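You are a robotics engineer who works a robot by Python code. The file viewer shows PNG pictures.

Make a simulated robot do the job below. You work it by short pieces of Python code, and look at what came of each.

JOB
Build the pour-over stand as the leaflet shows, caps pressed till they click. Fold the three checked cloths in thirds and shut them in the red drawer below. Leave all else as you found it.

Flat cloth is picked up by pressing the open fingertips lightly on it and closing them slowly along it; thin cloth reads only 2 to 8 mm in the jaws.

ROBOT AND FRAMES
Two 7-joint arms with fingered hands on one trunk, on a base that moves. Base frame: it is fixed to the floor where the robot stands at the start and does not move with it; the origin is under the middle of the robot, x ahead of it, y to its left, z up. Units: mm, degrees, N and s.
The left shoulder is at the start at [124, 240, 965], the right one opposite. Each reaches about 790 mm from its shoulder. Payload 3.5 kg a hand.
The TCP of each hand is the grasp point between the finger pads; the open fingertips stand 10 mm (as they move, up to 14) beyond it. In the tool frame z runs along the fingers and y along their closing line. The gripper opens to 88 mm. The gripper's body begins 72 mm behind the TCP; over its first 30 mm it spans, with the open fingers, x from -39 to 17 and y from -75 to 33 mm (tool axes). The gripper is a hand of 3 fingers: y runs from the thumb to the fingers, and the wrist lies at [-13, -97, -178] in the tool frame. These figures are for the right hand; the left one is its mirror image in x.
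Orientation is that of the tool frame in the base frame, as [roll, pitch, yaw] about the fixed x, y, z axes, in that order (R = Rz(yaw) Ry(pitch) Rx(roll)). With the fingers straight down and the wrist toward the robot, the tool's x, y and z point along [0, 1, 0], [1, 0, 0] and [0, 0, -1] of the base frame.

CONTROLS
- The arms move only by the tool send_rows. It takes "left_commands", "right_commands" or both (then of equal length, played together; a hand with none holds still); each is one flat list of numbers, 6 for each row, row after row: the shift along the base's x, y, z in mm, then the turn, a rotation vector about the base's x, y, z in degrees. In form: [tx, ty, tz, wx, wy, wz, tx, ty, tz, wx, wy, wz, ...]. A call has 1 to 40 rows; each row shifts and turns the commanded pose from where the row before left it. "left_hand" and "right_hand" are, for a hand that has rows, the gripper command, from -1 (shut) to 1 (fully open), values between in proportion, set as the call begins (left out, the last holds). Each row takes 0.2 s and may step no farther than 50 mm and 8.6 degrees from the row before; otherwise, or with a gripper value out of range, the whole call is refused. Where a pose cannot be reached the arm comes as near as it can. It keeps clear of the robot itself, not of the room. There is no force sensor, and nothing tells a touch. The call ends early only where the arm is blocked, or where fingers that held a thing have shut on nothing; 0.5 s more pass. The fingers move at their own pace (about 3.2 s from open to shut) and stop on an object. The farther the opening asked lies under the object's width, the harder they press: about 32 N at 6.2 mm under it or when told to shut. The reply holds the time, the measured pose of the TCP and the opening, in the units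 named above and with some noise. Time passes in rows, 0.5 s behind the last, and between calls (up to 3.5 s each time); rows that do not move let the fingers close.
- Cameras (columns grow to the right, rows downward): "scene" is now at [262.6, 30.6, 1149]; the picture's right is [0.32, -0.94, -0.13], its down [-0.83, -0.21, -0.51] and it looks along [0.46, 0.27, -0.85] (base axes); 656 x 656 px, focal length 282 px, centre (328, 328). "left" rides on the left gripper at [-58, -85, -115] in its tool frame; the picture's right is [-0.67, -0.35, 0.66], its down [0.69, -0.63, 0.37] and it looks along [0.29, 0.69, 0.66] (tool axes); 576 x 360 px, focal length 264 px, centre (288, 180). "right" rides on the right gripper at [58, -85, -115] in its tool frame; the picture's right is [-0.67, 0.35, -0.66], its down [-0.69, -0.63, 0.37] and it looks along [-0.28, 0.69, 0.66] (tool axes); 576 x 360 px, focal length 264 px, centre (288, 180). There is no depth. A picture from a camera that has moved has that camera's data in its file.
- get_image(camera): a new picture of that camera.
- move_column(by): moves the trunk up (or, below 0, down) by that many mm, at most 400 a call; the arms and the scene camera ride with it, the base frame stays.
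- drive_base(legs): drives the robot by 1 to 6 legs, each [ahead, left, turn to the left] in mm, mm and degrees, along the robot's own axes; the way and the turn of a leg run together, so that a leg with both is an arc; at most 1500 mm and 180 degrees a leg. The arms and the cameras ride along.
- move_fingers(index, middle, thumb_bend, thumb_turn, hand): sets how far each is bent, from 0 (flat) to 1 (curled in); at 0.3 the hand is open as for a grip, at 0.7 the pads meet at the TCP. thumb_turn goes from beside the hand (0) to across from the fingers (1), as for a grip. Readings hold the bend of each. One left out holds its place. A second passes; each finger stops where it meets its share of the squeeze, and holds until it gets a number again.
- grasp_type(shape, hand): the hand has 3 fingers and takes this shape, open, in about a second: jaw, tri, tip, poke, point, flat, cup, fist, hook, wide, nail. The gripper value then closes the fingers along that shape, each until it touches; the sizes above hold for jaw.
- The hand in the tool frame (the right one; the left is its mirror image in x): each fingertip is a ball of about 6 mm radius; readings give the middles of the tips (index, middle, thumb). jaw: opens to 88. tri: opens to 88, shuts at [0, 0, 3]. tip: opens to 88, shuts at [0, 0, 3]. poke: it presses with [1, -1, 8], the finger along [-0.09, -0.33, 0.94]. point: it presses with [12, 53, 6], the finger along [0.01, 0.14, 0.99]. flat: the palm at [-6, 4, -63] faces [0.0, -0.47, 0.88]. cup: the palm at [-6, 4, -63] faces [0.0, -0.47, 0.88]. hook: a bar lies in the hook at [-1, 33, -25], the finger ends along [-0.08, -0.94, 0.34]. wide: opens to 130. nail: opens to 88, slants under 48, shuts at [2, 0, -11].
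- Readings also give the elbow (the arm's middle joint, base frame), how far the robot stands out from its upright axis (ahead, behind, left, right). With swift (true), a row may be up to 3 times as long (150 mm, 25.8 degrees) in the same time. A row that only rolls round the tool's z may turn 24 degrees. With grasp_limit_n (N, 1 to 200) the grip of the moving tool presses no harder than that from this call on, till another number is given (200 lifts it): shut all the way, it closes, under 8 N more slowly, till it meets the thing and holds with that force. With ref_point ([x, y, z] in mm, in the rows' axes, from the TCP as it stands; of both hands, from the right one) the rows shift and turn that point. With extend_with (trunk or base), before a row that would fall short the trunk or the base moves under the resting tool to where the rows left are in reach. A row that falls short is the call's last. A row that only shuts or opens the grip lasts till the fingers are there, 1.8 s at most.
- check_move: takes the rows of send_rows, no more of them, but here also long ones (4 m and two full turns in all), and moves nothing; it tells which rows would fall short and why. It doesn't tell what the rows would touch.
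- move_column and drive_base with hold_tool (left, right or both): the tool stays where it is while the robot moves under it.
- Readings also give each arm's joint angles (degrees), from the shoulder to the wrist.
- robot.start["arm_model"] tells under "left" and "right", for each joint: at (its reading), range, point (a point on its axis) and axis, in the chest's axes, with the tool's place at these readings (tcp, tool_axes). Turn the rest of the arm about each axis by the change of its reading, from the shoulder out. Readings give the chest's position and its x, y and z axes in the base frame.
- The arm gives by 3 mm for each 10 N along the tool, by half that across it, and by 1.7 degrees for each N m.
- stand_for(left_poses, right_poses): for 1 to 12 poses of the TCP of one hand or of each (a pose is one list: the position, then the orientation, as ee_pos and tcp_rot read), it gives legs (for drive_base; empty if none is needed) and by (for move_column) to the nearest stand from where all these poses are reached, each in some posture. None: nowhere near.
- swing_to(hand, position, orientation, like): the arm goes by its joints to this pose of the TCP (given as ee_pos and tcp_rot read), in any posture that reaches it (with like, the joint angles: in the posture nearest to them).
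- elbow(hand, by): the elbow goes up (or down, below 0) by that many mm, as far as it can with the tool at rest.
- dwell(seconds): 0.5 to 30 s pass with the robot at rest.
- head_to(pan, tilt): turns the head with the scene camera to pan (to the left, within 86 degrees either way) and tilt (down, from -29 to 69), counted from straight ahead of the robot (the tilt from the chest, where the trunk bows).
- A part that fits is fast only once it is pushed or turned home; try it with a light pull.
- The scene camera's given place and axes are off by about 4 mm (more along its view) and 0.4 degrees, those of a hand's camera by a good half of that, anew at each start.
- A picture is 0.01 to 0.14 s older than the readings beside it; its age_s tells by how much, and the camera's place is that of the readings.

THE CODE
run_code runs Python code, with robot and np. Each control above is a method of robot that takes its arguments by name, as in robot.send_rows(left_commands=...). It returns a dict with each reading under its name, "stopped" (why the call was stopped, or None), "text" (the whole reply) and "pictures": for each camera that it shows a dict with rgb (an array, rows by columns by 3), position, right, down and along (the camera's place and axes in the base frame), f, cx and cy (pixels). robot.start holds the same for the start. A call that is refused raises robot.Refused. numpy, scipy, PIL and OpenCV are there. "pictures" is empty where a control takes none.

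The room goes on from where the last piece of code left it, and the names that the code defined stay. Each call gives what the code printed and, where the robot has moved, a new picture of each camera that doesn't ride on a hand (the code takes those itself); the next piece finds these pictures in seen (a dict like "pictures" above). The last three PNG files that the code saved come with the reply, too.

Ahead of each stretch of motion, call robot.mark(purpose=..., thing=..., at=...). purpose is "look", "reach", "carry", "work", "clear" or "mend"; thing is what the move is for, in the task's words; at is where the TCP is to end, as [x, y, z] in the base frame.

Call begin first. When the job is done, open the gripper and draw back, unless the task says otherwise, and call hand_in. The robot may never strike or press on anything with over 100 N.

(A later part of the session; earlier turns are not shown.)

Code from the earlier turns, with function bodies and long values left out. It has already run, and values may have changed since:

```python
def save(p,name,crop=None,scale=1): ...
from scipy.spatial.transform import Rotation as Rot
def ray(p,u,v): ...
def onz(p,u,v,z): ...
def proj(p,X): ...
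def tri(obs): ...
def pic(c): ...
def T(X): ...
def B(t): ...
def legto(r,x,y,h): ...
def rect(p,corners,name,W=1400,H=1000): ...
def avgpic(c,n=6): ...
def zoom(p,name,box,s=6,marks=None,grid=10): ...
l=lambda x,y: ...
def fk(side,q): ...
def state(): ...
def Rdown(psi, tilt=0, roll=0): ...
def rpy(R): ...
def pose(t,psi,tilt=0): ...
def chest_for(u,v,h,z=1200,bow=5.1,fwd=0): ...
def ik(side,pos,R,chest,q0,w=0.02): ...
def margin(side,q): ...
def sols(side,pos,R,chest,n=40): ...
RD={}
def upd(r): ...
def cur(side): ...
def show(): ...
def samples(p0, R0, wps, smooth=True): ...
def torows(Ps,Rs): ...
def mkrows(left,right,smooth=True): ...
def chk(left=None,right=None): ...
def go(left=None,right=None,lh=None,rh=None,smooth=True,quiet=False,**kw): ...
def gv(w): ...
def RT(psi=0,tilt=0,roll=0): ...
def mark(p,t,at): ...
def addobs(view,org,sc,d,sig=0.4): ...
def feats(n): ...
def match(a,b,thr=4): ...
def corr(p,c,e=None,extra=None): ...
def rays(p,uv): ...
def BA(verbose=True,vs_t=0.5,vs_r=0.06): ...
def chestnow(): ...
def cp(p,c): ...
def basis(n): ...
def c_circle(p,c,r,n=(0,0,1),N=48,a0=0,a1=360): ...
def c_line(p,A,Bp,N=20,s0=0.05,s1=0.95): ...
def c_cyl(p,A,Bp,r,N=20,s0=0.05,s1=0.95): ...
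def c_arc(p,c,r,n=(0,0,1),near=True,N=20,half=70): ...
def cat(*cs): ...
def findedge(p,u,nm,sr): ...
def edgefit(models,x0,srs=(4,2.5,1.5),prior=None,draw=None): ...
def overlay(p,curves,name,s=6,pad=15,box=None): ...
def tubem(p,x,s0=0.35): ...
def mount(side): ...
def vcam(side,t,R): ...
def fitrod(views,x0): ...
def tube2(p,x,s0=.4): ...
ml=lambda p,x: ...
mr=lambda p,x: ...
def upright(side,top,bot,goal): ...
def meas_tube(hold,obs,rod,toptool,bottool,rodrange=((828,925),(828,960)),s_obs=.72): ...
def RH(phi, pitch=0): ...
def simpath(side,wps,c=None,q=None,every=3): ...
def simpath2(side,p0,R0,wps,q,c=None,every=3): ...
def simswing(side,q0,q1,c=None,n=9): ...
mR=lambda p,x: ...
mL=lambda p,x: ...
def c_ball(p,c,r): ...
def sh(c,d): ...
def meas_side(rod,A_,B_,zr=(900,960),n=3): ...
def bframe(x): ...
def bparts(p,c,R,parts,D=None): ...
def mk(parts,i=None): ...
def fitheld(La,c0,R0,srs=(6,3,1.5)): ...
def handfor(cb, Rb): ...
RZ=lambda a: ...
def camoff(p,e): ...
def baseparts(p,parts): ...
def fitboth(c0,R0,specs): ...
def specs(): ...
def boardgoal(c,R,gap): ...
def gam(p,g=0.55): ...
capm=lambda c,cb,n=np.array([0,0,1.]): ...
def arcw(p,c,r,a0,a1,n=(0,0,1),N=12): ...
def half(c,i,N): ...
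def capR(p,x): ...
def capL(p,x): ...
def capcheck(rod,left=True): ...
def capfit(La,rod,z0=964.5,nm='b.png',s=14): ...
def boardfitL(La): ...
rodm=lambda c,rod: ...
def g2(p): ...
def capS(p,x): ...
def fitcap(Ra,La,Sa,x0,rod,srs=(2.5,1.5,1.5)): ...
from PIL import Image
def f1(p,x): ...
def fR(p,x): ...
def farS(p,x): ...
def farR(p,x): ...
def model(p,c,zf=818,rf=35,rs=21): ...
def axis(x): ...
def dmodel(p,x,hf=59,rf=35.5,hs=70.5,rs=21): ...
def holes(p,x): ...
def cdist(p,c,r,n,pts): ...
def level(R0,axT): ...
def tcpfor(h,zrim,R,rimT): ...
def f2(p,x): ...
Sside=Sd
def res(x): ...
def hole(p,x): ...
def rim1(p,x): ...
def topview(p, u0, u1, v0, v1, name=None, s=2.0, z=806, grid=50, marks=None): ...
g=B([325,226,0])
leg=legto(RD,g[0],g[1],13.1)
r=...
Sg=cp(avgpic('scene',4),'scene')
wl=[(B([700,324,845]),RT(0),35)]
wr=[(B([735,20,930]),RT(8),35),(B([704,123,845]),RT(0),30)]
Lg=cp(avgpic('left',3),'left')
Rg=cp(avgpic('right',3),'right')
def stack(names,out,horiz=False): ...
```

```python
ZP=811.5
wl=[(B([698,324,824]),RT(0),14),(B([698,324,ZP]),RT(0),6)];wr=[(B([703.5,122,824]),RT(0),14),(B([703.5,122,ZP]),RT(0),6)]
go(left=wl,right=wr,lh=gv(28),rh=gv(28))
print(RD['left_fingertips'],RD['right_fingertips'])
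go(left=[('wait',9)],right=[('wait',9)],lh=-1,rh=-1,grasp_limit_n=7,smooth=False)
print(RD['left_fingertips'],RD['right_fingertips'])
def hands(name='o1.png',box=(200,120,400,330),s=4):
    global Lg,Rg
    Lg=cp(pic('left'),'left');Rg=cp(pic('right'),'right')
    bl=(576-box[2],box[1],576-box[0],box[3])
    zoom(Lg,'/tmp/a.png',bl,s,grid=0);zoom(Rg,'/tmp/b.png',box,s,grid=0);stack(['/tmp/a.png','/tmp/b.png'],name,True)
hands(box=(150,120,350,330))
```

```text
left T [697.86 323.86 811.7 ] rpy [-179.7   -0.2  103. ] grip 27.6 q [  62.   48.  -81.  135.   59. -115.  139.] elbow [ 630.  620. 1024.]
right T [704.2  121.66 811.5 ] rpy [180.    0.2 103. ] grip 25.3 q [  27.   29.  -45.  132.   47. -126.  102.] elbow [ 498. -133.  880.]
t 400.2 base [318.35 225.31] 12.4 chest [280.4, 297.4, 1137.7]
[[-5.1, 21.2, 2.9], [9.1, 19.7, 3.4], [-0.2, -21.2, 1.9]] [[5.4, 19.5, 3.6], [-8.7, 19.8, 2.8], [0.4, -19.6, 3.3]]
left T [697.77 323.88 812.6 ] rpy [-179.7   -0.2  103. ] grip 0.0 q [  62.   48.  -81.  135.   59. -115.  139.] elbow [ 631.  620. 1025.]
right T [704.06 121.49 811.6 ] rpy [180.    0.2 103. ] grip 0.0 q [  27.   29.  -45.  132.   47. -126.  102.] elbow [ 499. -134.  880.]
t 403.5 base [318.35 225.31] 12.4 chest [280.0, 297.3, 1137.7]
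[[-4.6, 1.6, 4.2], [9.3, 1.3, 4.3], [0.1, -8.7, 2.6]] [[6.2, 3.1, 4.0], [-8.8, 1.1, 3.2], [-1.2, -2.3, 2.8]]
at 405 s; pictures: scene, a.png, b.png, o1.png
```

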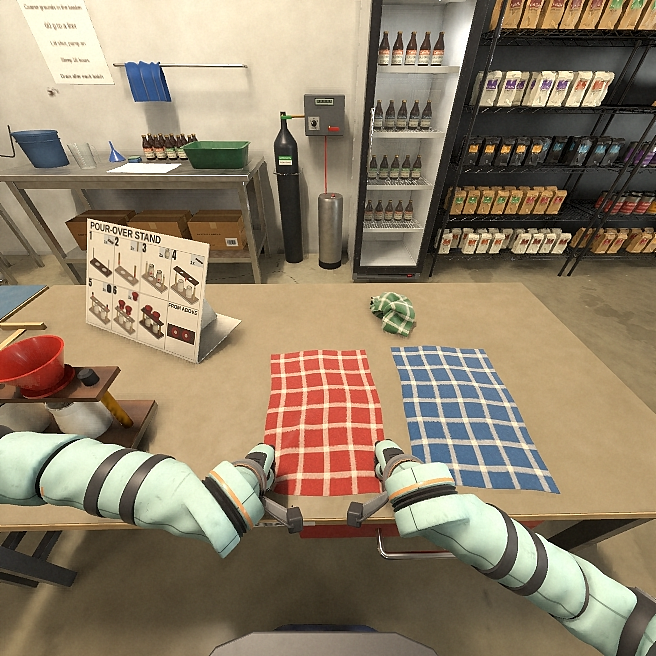

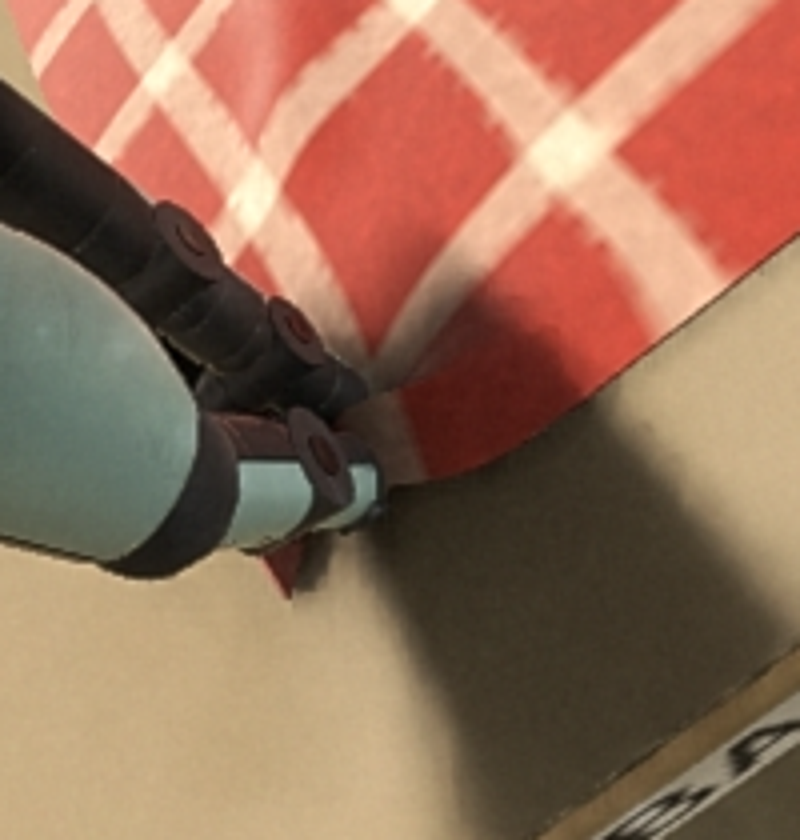

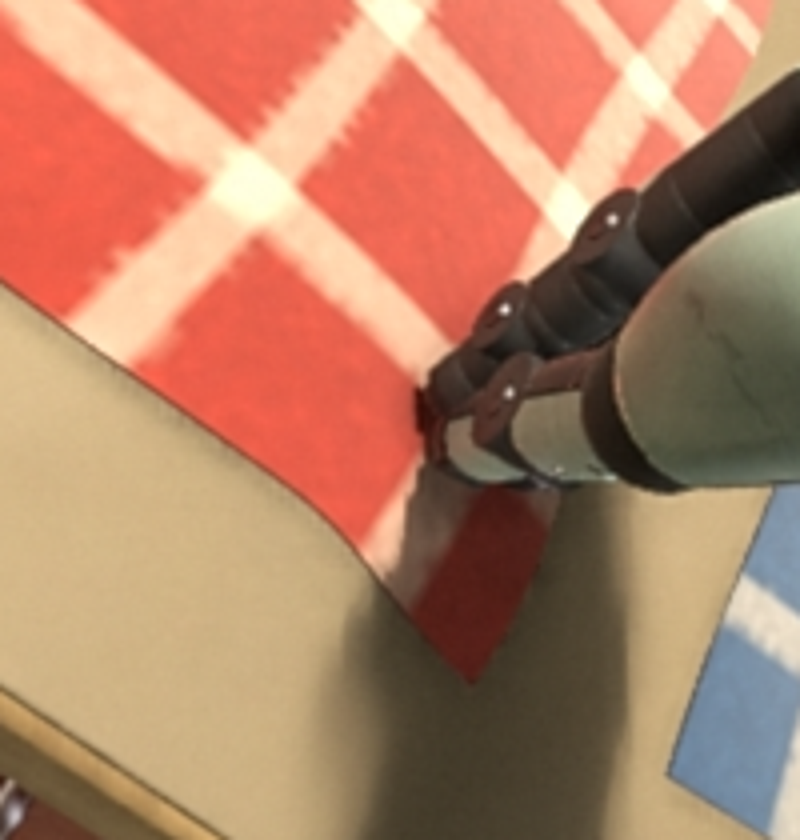

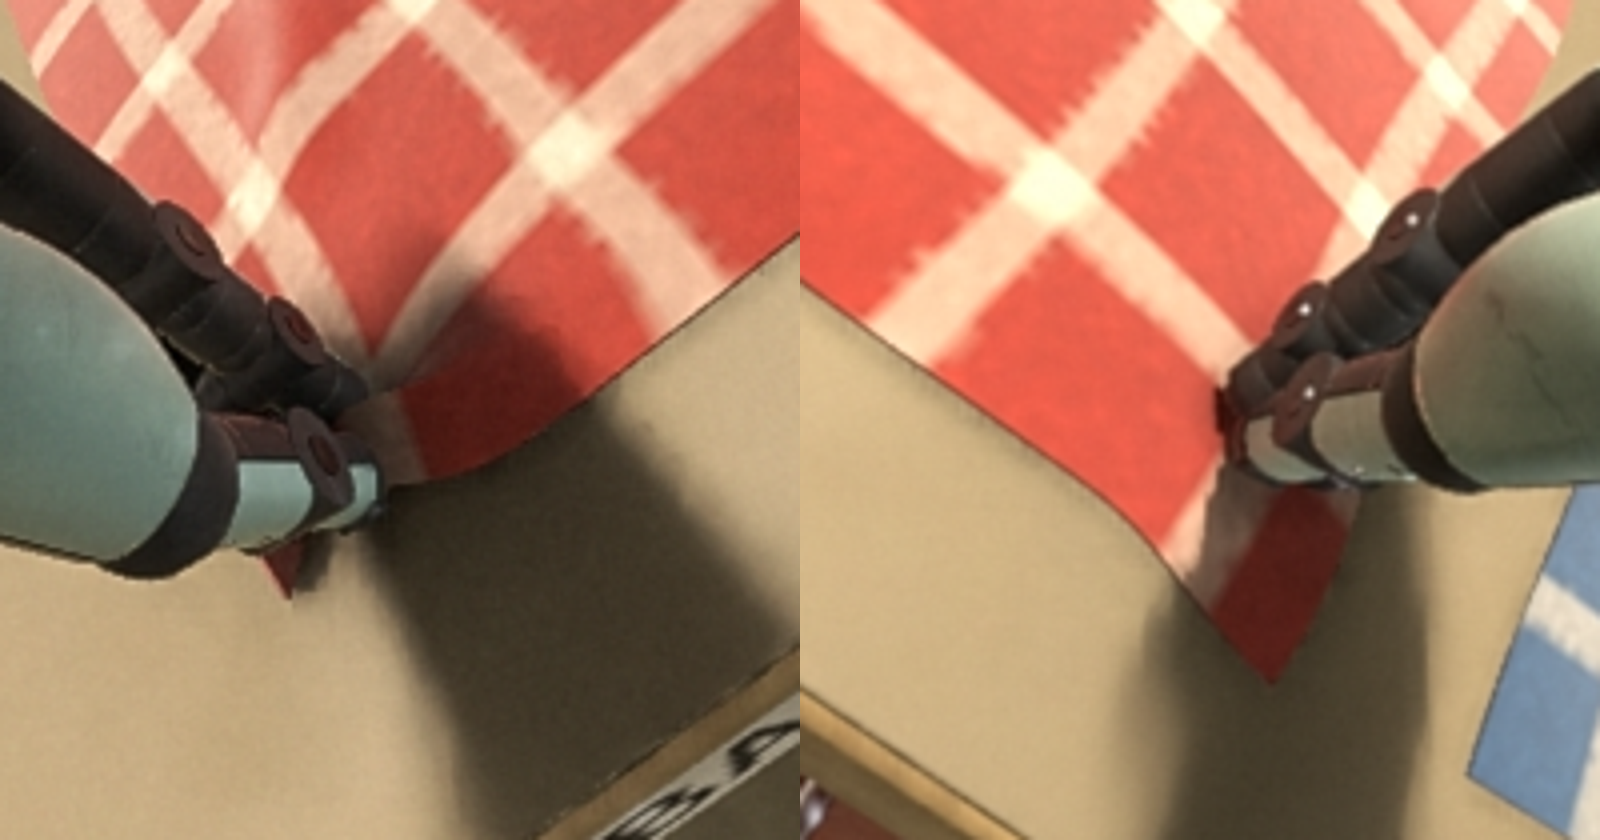

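```python
def stack(names,out,horiz=False):
    import os
    I=[Image.open(n).copy() for n in names]
    W=Image.new('RGB',(sum(i.width for i in I),max(i.height for i in I)) if horiz else (max(i.width for i in I),sum(i.height for i in I)));k=0
    for i in I: W.paste(i,(k,0) if horiz else (0,k));k+=i.width if horiz else i.height
    for n in names: os.remove(n)
    W.save(out)
topview(Lg,620,800,200,400,'a.png',s=4,z=804);topview(Rg,620,800,50,250,'b.png',s=4,z=804);stack(['a.png','b.png'],'o1.png',True)
Sh=cp(avgpic('scene',2),'scene');topview(Sh,600,1100,0,450,'o2.png',2,z=804)
# table height from stripe crossing seen by both
X,e=tri([(Rg,150+258/4,120+185/4),(Sh,*proj(Sh,onz(Rg,150+258/4,120+185/4,804)))]);print(T(X))
```

```text
[712.21 169.66 804.  ]
at 407 s; pictures: o1.png, o2.png
```

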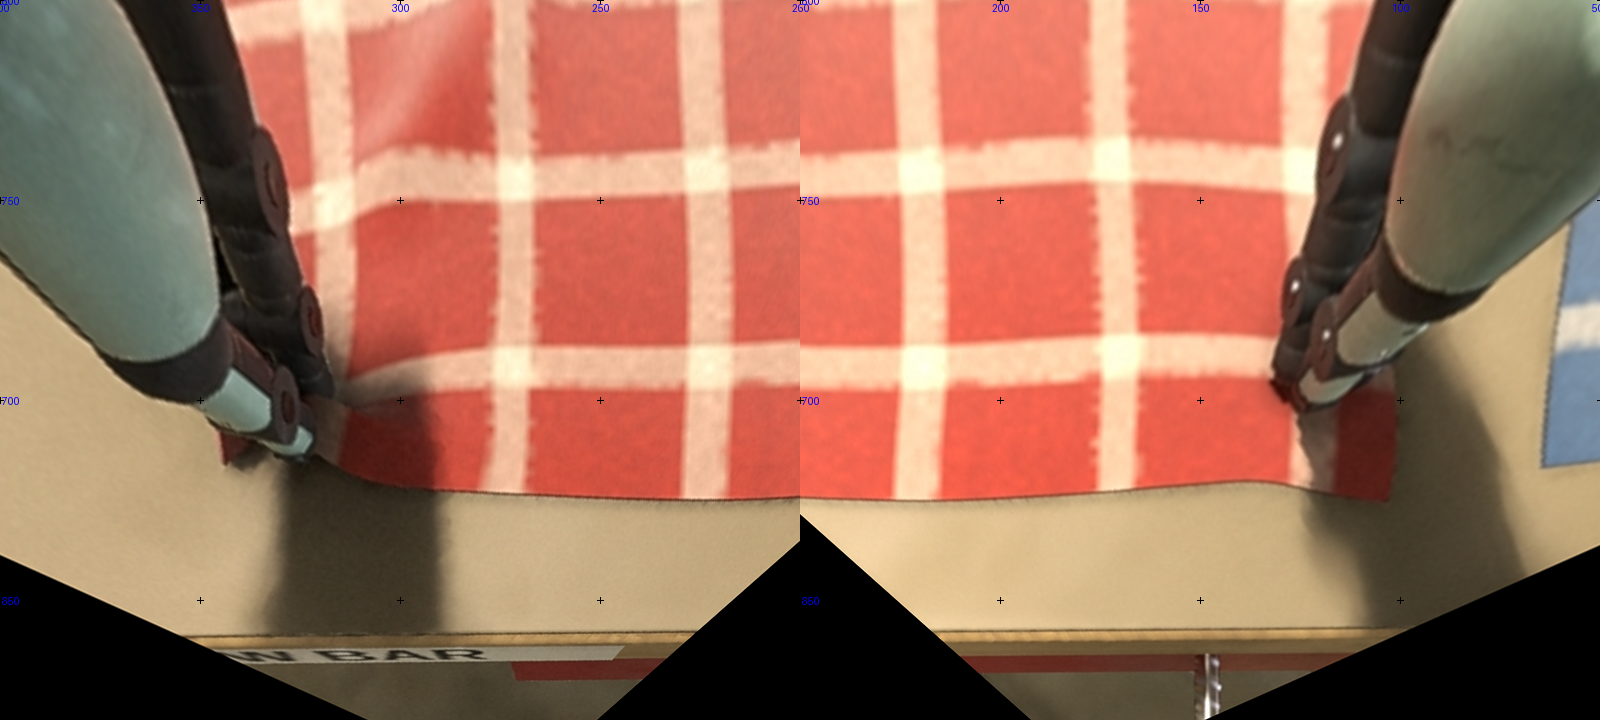

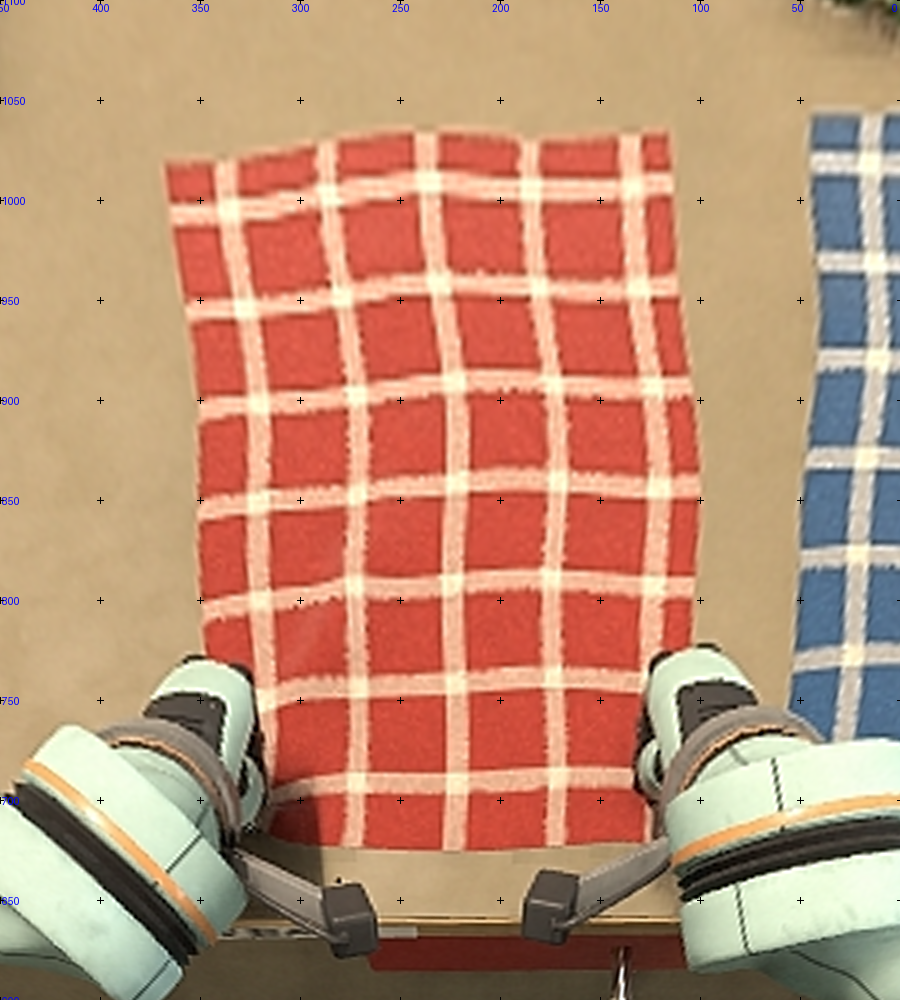

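```python
mark('mend','red checked cloth',B([703,124,809]))
go(right=[(B([703,124,817]),RT(0),6),('wait',3)],rh=gv(30),smooth=False,quiet=True)
go(right=[(B([703,124,809]),RT(0),4)],smooth=False)
print(RD['right_fingertips'])
go(right=[('wait',9)],rh=-1,grasp_limit_n=7,smooth=False)
print(RD['left_fingertips'],RD['right_fingertips'])
hands(box=(150,120,350,330))
```

```text
left T [697.67 323.9  812.7 ] rpy [-179.7   -0.2  103. ] grip 0.0 q [  62.   48.  -81.  135.   59. -115.  139.] elbow [ 631.  620. 1025.]
right T [702.83 124.13 810.8 ] rpy [179.9  -0.3 103.5] grip 28.3 q [  28.   30.  -46.  132.   46. -124.  103.] elbow [ 500. -136.  883.]
t 409.4 base [318.35 225.31] 12.4 chest [279.8, 297.2, 1137.9]
[[5.7, 21.5, 4.1], [-8.3, 20.9, 3.7], [0.4, -21.0, 2.3]]
left T [697.52 324.14 812.7 ] rpy [-179.7   -0.1  103. ] grip 0.0 q [  62.   48.  -81.  135.   59. -115.  139.] elbow [ 631.  620. 1025.]
right T [703.31 124.43 812.2 ] rpy [179.8   0.1 103.5] grip 0.0 q [  28.   30.  -46.  132.   47. -125.  103.] elbow [ 501. -134.  882.]
t 412.9 base [318.35 225.31] 12.4 chest [279.2, 297.6, 1137.8]
[[-4.6, 1.6, 4.2], [9.3, 1.3, 4.3], [0.1, -8.7, 2.6]] [[4.6, 3.0, 4.3], [-10.4, 3.2, 5.1], [-1.5, -8.2, 4.2]]
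at 413 s; pictures: scene, o1.png
```

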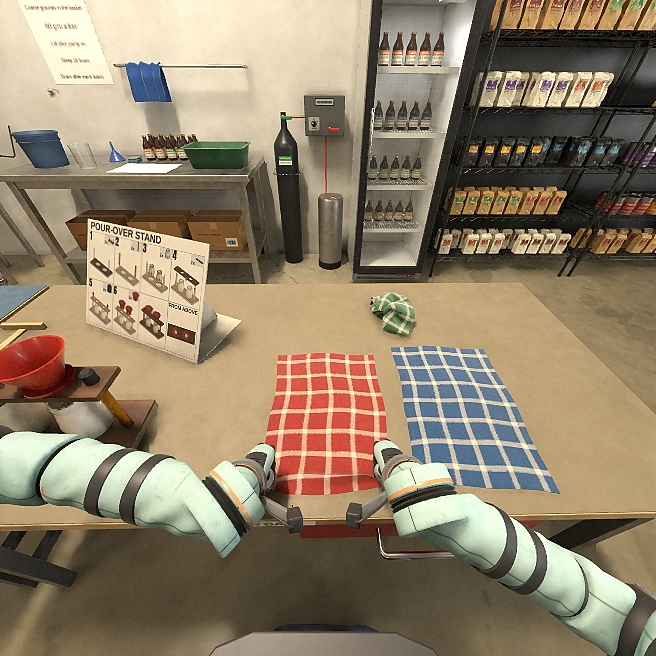

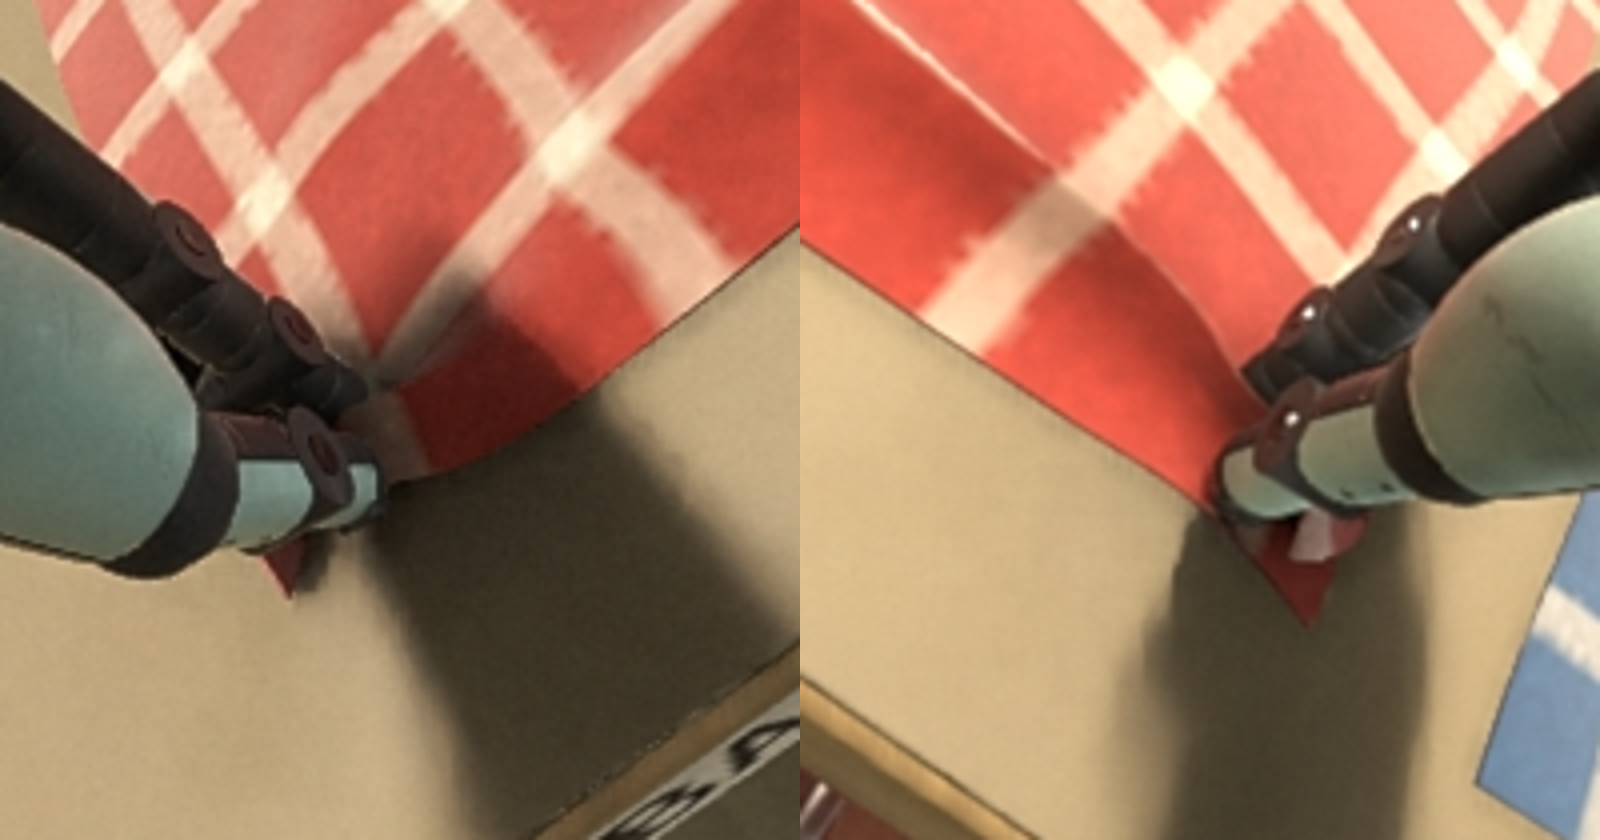

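```python
Sh=cp(avgpic('scene',2),'scene');topview(Sh,600,1100,0,450,'a.png',1.6,z=804)
def arc(v,pts): return [(B([u,v,z]),RT(0,t),sp) for u,z,t,sp in pts]
pl=[(712,830,0,10),(740,856,-5,16),(781,882,-13,18),(822,858,-22,18),(855,824,-30,14)]
wl=arc(324.5,pl);wr=arc(123.5,[(u+3,z,t,s) for u,z,t,s in pl])
chk(left=wl,right=wr)
mark('work','red checked cloth',B([857,224,824]))
go(left=wl,right=wr,lh=-1,rh=-1,grasp_limit_n=15)
print(RD['left_fingertips'],RD['right_fingertips'])
Sh=cp(avgpic('scene',2),'scene');topview(Sh,600,1100,0,450,'b.png',1.6,z=804);stack(['a.png','b.png'],'o2.png',True)
hands(box=(0,0,400,360),s=2)
```

```text
16 every row is in reach
left fingertips at the last pose, as now bent (base frame): [[760.0, 504.0, 818.0], [756.0, 518.0, 819.0], [750.0, 507.0, 825.0]]
right fingertips at the last pose, as now bent (base frame): [[807.0, 319.0, 816.0], [810.0, 305.0, 814.0], [799.0, 311.0, 821.0]]
left T [855.29 323.98 822.4 ] rpy [-150.2    0.3  103.2] grip 0.0 q [ 74.  38. -67.  81.  98. -97.  87.] elbow [ 675.  559. 1061.]
right T [858.42 123.45 821.2 ] rpy [-149.8   -0.3  103.1] grip 0.0 q [  56.   18.  -27.   76.   80. -129.   83.] elbow [630. -48. 958.]
t 416.9 base [318.35 225.31] 12.4 chest [281.7, 298.0, 1138.5]
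[[-5.1, 0.4, 3.3], [6.0, -0.9, 4.0], [-0.9, -7.1, 2.6]] [[7.2, 2.6, 3.7], [-7.8, 2.3, 5.4], [2.3, -5.7, 4.1]]
at 417 s; pictures: scene, o2.png, o1.png
```

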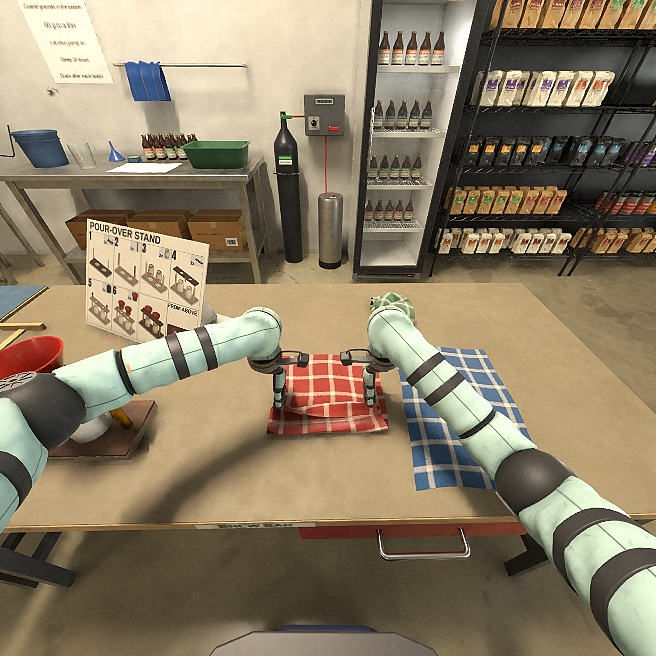

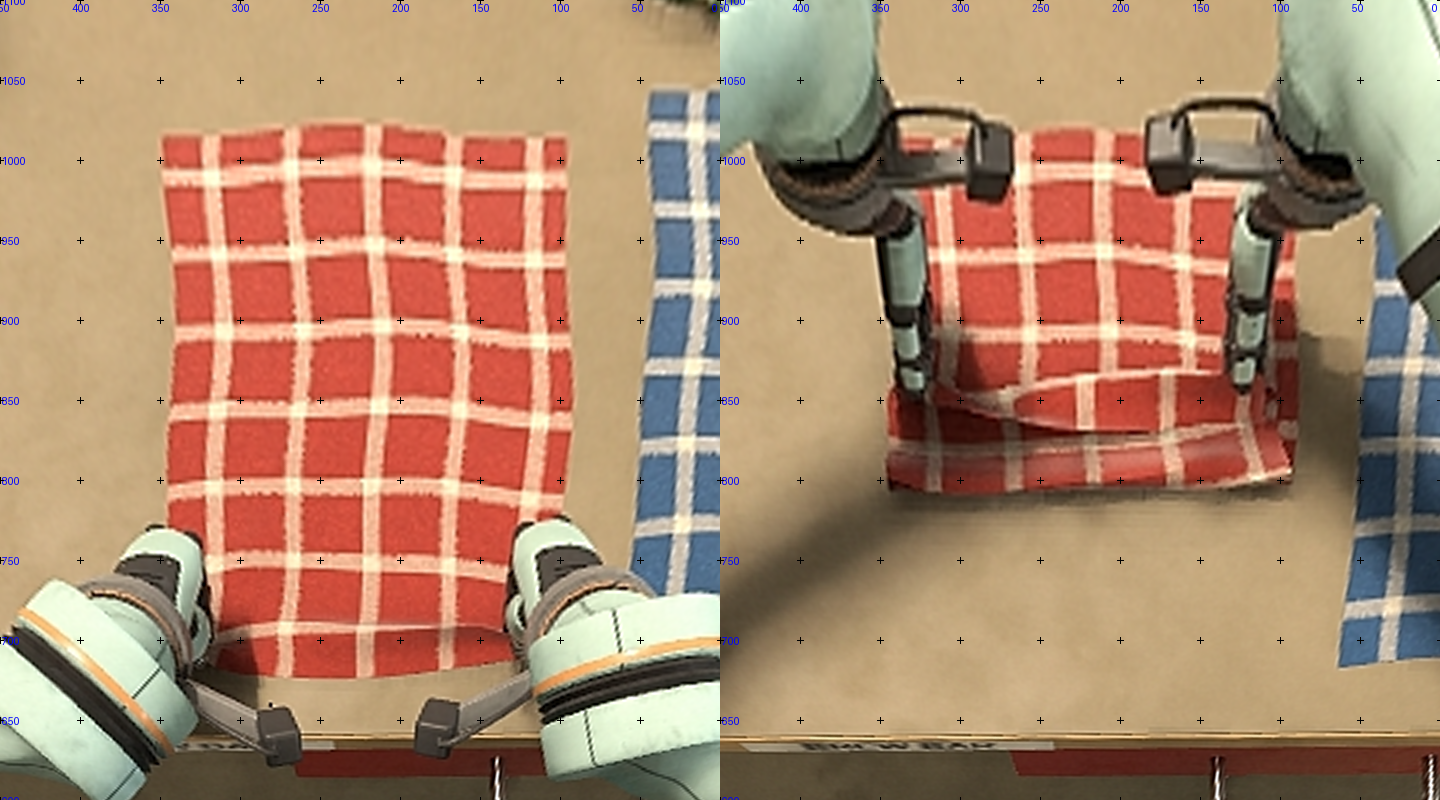

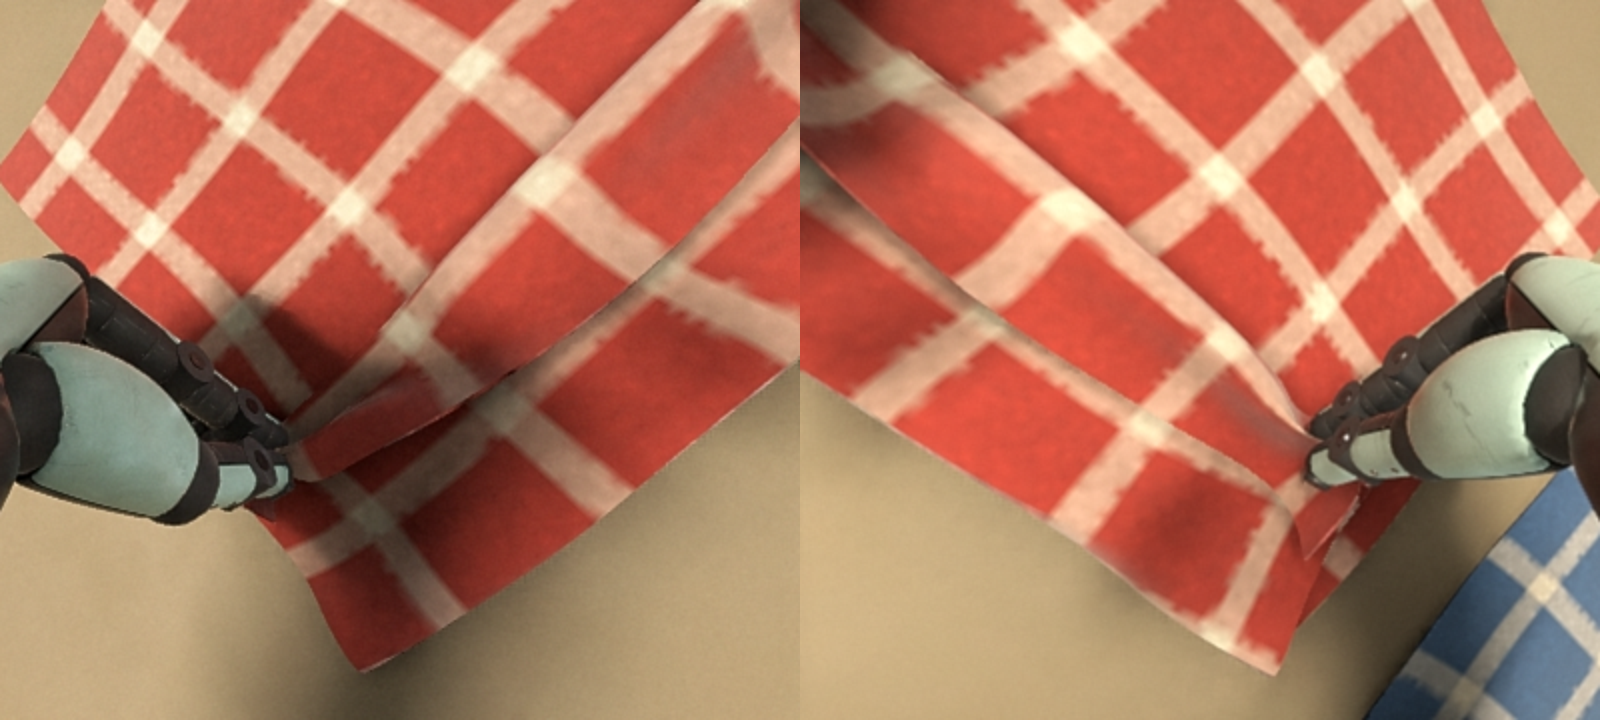

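```python
pl_,Rl=cur('left');pr_,Rr=cur('right');du=B([1,0,0])-B([0,0,0]);dv=B([0,1,0])-B([0,0,0]);dz=np.array([0,0,1.])
go(left=[(pl_-10*du+3*dz,Rl,6)],right=[(pr_-12*du+4*dz,Rr,6)],smooth=False,quiet=True)
mark('clear','red checked cloth',B([930,224,880]))
go(left=[('wait',3),(B([860,324,860]),RT(0,-25),12),(B([930,324,885]),RT(0,-10),25)],right=[('wait',3),(B([860,123,860]),RT(0,-25),12),(B([930,123,885]),RT(0,-10),25)],lh=gv(30),rh=gv(30))
Sh=cp(avgpic('scene',2),'scene');topview(Sh,600,1100,0,450,'o2.png',1.6,z=804)
hands(box=(0,0,400,360),s=2)
```

```text
left T [929.59 323.83 884.7 ] rpy [-169.6   -0.1  103.2] grip 31.3 q [ 78.  40. -64.  82.  82. -90.  87.] elbow [ 682.  560. 1086.]
right T [930.06 122.9  884.8 ] rpy [-169.6    0.2  102.7] grip 31.7 q [  61.   20.  -27.   79.   64. -114.   76.] elbow [648. -53. 983.]
t 421.3 base [318.35 225.31] 12.4 chest [282.2, 298.0, 1137.6]
at 421 s; pictures: scene, o2.png, o1.png
```

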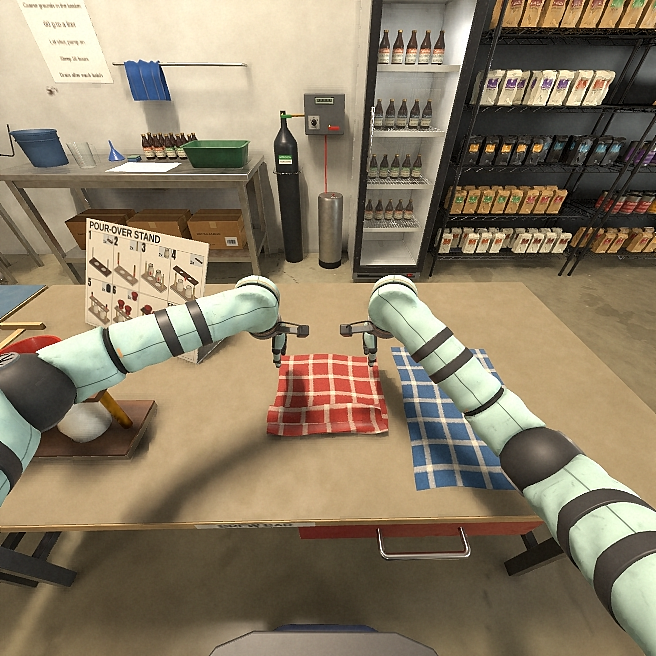

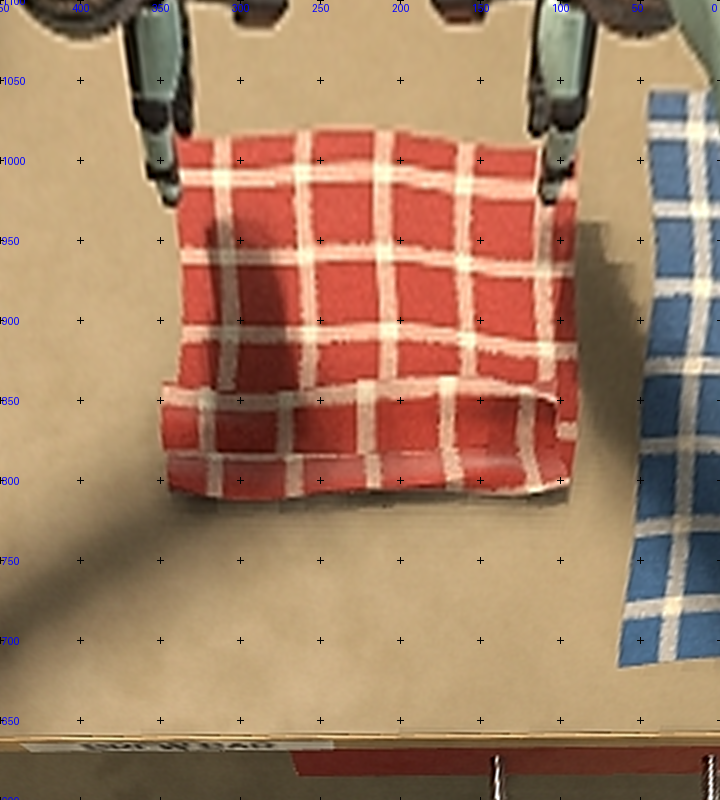

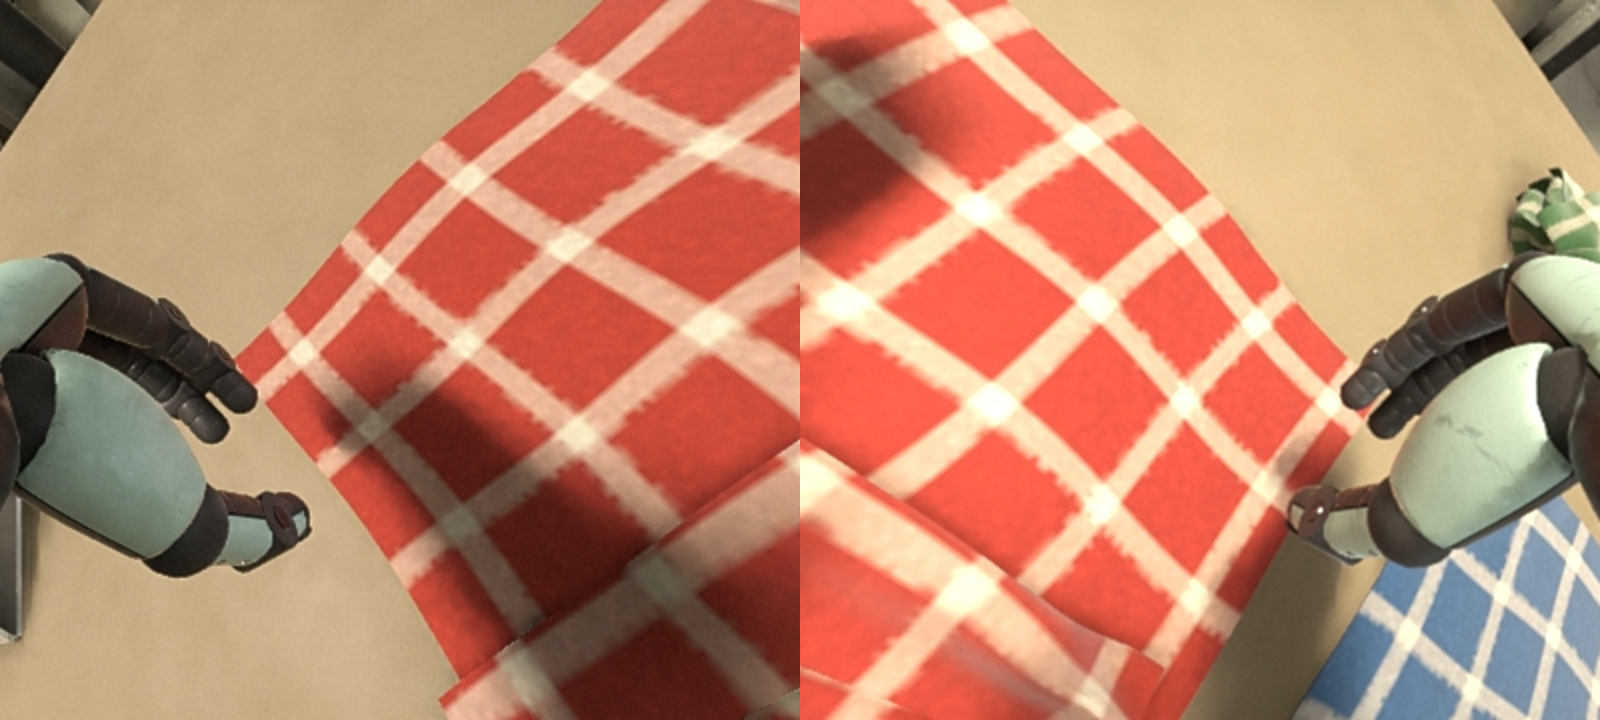

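```python
Lg=cp(avgpic('left',2),'left');Rg=cp(avgpic('right',2),'right')
topview(Lg,920,1060,250,390,'a.png',s=4,z=804.5);topview(Rg,920,1060,50,190,'b.png',s=4,z=804.5);topview(Sh,920,1060,50,390,'c.png',s=3.3,z=804.5);stack(['a.png','b.png'],'d.png',True);stack(['d.png','c.png'],'o1.png')
def RV(psi,t=0,roll=0):
    # yaw psi, then pitch about the table's v axis (t>0: fingers point inward/forward)
    return Rot.from_rotvec(-np.radians(t)*dv).as_matrix()@RT(psi,0,roll)
print(np.allclose(RV(0,20),RT(0,20)))
def both(pts,vc,half,psi):
    wl=[];wr=[]
    for w in pts:
        if isinstance(w[0],str): wl.append(w);wr.append(w);continue
        u,z,t,sp=w[:4];h=w[4] if len(w)>4 else half
        wl.append((B([u,vc+h,z]),RV(-psi,t),sp));wr.append((B([u,vc-h,z]),RV(psi,t),sp))
    return wl,wr
wl,wr=both([(995,835,0,25,104),(995,809,0,8,104),(1005,1175,35,45),(740,925,15,40),(852,822,0,30)],215,91,50)
chk(left=wl,right=wr);simpath('left',wl,every=4);simpath('right',wr,every=4)
```

```text
True
36 every row is in reach
left fingertips at the last pose, as now bent (base frame): [[775.0, 474.0, 819.0], [784.0, 486.0, 819.0], [744.0, 503.0, 820.0]]
right fingertips at the last pose, as now bent (base frame): [[807.0, 334.0, 819.0], [819.0, 328.0, 819.0], [792.0, 294.0, 820.0]]
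0 [930. 324. 885.] [ 78.  40. -64.  81.  82. -90.  85.] 0.0 elb [ 683.  557. 1084.] wr [ 866.  336. 1077.]
4 [967. 321. 856.] [ 73.  37. -59.  69.  82. -67.  37.] 0.0 elb [ 677.  553. 1057.] wr [ 902.  375. 1041.]
8 [995. 319. 828.] [ 72.  28. -50.  47.  96. -61. -11.] 0.0 elb [ 680.  515. 1037.] wr [ 942.  401. 1006.]
12 [996. 318. 850.] [ 71.  32. -51.  55.  92. -59.  -6.] 0.0 elb [ 677.  533. 1040.] wr [ 932.  400. 1024.]
16 [1001.  312. 1012.] [ 78.  43. -48.  77.  83. -63.  10.] 0.0 elb [ 678.  576. 1099.] wr [ 892.  394. 1163.]
20 [1005.  306. 1175.] [ 90.  47. -44.  81.  80. -66.  13.] 0.0 elb [ 682.  575. 1164.] wr [ 860.  388. 1291.]
24 [ 899.  306. 1075.] [ 77.  56. -46. 111.  75. -72.  36.] 0.0 elb [ 650.  633. 1122.] wr [ 771.  388. 1210.]
28 [793. 306. 975.] [ 64.  59. -50. 131.  67. -77.  53.] 0.0 elb [ 617.  663. 1077.] wr [ 685.  388. 1126.]
32 [777. 306. 891.] [ 56.  56. -54. 126.  63. -71.  50.] 0.0 elb [ 604.  660. 1037.] wr [ 695.  388. 1057.]
36 [852. 306. 822.] [ 59.  47. -58.  98.  76. -61.  27.] 0.0 elb [ 629.  619. 1019.] wr [ 799.  388. 1000.]
0 [930. 123. 885.] [  62.   20.  -27.   78.   63. -113.   75.] 0.0 elb [649. -52. 984.] wr [ 867.  111. 1077.]
4 [967. 116. 856.] [ 62.  22. -27.  66.  67. -86.  28.] 0.0 elb [650. -65. 988.] wr [ 902.   63. 1041.]
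8 [995. 111. 828.] [ 67.  19. -22.  44.  78. -75. -16.] 0.0 elb [ 664.  -42. 1007.] wr [ 942.   29. 1006.]
12 [996. 112. 850.] [ 64.  21. -22.  52.  76. -75. -12.] 0.0 elb [ 658.  -55. 1000.] wr [ 932.   30. 1023.]
16 [1001.  118. 1012.] [ 68.  28. -20.  75.  74. -83.   2.] 0.0 elb [ 667.  -85. 1032.] wr [ 892.   36. 1162.]
20 [1005.  124. 1175.] [ 80.  31. -17.  79.  72. -85.   4.] 0.0 elb [ 686.  -83. 1098.] wr [ 860.   42. 1290.]
24 [ 899.  124. 1075.] [ 62.  36. -19. 109.  76. -95.  25.] 0.0 elb [ 644. -134. 1021.] wr [ 771.   42. 1210.]
28 [793. 124. 975.] [ 45.  39. -24. 130.  74. -99.  38.] 0.0 elb [ 581. -168.  960.] wr [ 685.   42. 1126.]
32 [777. 124. 891.] [ 36.  37. -27. 125.  70. -94.  33.] 0.0 elb [ 545. -166.  926.] wr [ 695.   42. 1057.]
36 [852. 124. 822.] [ 43.  30. -29.  96.  74. -85.  16.] 0.0 elb [ 578. -127.  929.] wr [ 799.   42. 1000.]
at 421 s; pictures: scene, o1.png
```

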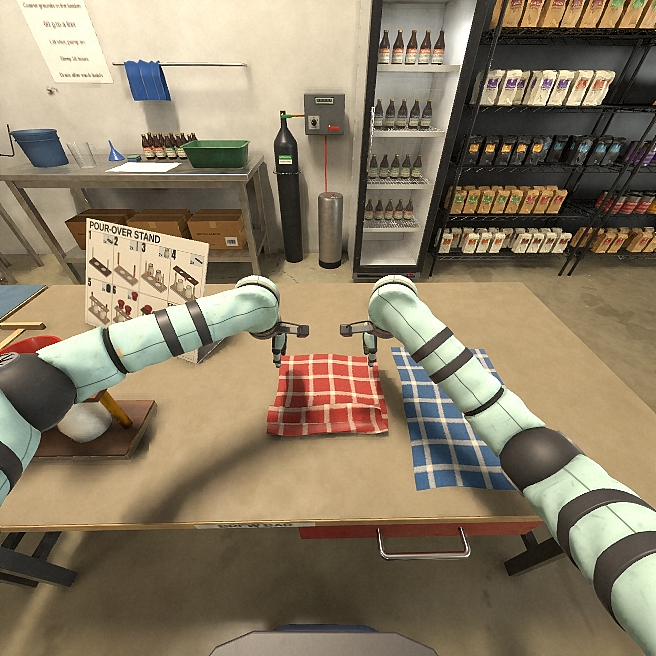

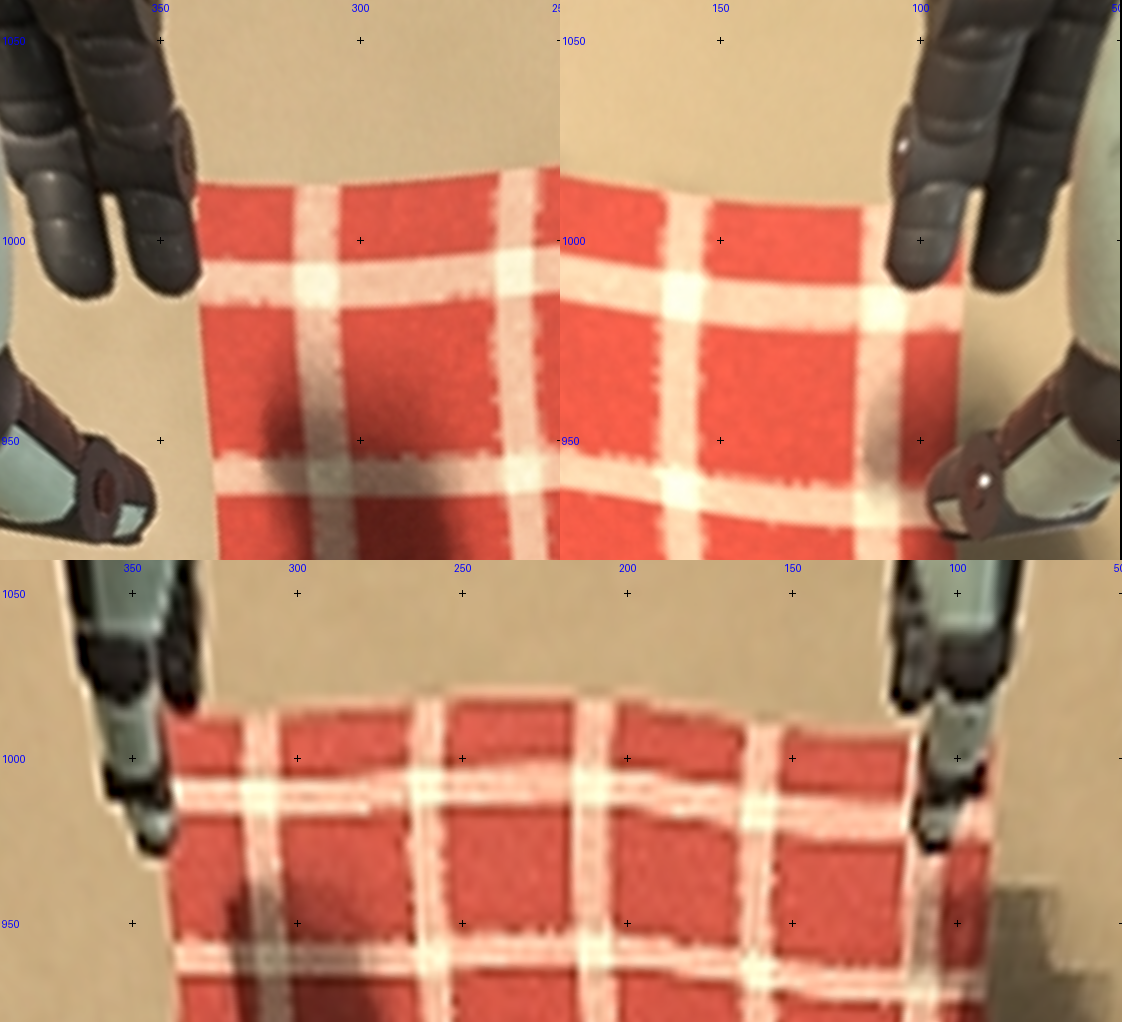

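```python
CMD={}
def go2(left=None,right=None,lh=None,rh=None,smooth=True,quiet=False,**kw):
    # like go, but starts from the last commanded pose when the hand is only deflected from it
    rows={}
    for sd,w in(('left',left),('right',right)):
        if w is None: continue
        p,R=cur(sd)
        if sd in CMD and np.linalg.norm(CMD[sd][0]-p)<9 and CMD[sd][2]==tuple(np.round(np.array(RD['robot x, y, heading'])/8)) : p,R=CMD[sd][:2]
        Ps,Rs=samples(p,R,w,smooth);rows[sd]=torows(Ps,Rs);CMD[sd]=(Ps[-1],Rs[-1],tuple(np.round(np.array(RD['robot x, y, heading'])/8)))
    n=max(len(v) for v in rows.values())
    for sd in rows: rows[sd]+=[[0]*6]*(n-len(rows[sd]))
    for i in range(0,n,40):
        a={sd+'_commands':[float(x) for r in v[i:i+40] for x in r] for sd,v in rows.items()}
        if lh is not None:a['left_hand']=float(lh)
        if rh is not None:a['right_hand']=float(rh)
        r=upd(robot.send_rows(**a,**kw))
        if r['stopped']: print(r['text']);CMD.clear();break
    if not quiet: show()
    return r
def tips():
    for sd in('left','right'):
        f=np.array(RD[sd+'_fingertips']);print(sd,'gap',round((f[0,1]+f[1,1])/2-f[2,1],1),f.tolist())
ZP=809
aL,aR=np.array([996,320.5]),np.array([990.5,109.5]);RL,RR=RV(-50),RV(50)
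mark('mend','red checked cloth',B([993,215,ZP]))
go2(left=[(B([*aL,828]),RL,25),(B([*aL,ZP]),RL,7)],right=[(B([*aR,828]),RR,25),(B([*aR,ZP]),RR,7)],lh=gv(28),rh=gv(28))
tips()
go2(left=[(B([aL[0],aL[1]-12,ZP]),RL,3),('wait',4)],right=[(B([aR[0],aR[1]+12,ZP]),RR,3),('wait',4)],lh=-1,rh=-1,grasp_limit_n=7,smooth=False)
tips();hands(box=(120,120,350,330),s=3)
```

```text
left T [996.72 318.89 811.2 ] rpy [179.4   0.   53.4] grip 26.2 q [ 71.  28. -51.  46.  96. -58. -13.] elbow [ 677.  514. 1031.]
right T [990.05 109.35 810.  ] rpy [179.6  -0.2 153.1] grip 27.4 q [ 64.  20. -24.  46.  78. -73. -16.] elbow [657. -49. 997.]
t 424.1 base [318.35 225.31] 12.4 chest [281.1, 297.4, 1137.7]
left gap 30.6 [[-4.9, 16.9, 3.2], [9.8, 18.0, 2.3], [-0.3, -13.1, 1.1]]
right gap 33.4 [[4.9, 18.1, 1.2], [-8.8, 19.0, 2.0], [0.5, -14.9, 1.4]]
left T [995.98 307.36 812.3 ] rpy [179.6   0.1  53.5] grip 0.0 q [ 72.  26. -51.  45.  95. -58. -12.] elbow [ 679.  505. 1032.]
right T [990.2  120.61 811.6 ] rpy [179.7   0.  153.1] grip 0.0 q [ 65.  18. -24.  45.  78. -72. -15.] elbow [659. -41. 999.]
t 426.4 base [318.33 225.21] 12.4 chest [280.0, 297.2, 1137.7]
left gap 2.2 [[-5.5, -1.5, 2.1], [9.4, -1.4, 2.6], [1.2, -3.7, 4.0]]
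right gap 10.2 [[6.8, 2.0, 3.3], [-10.4, 3.4, 3.7], [0.8, -7.5, 3.7]]
at 426 s; pictures: scene, o1.png
```

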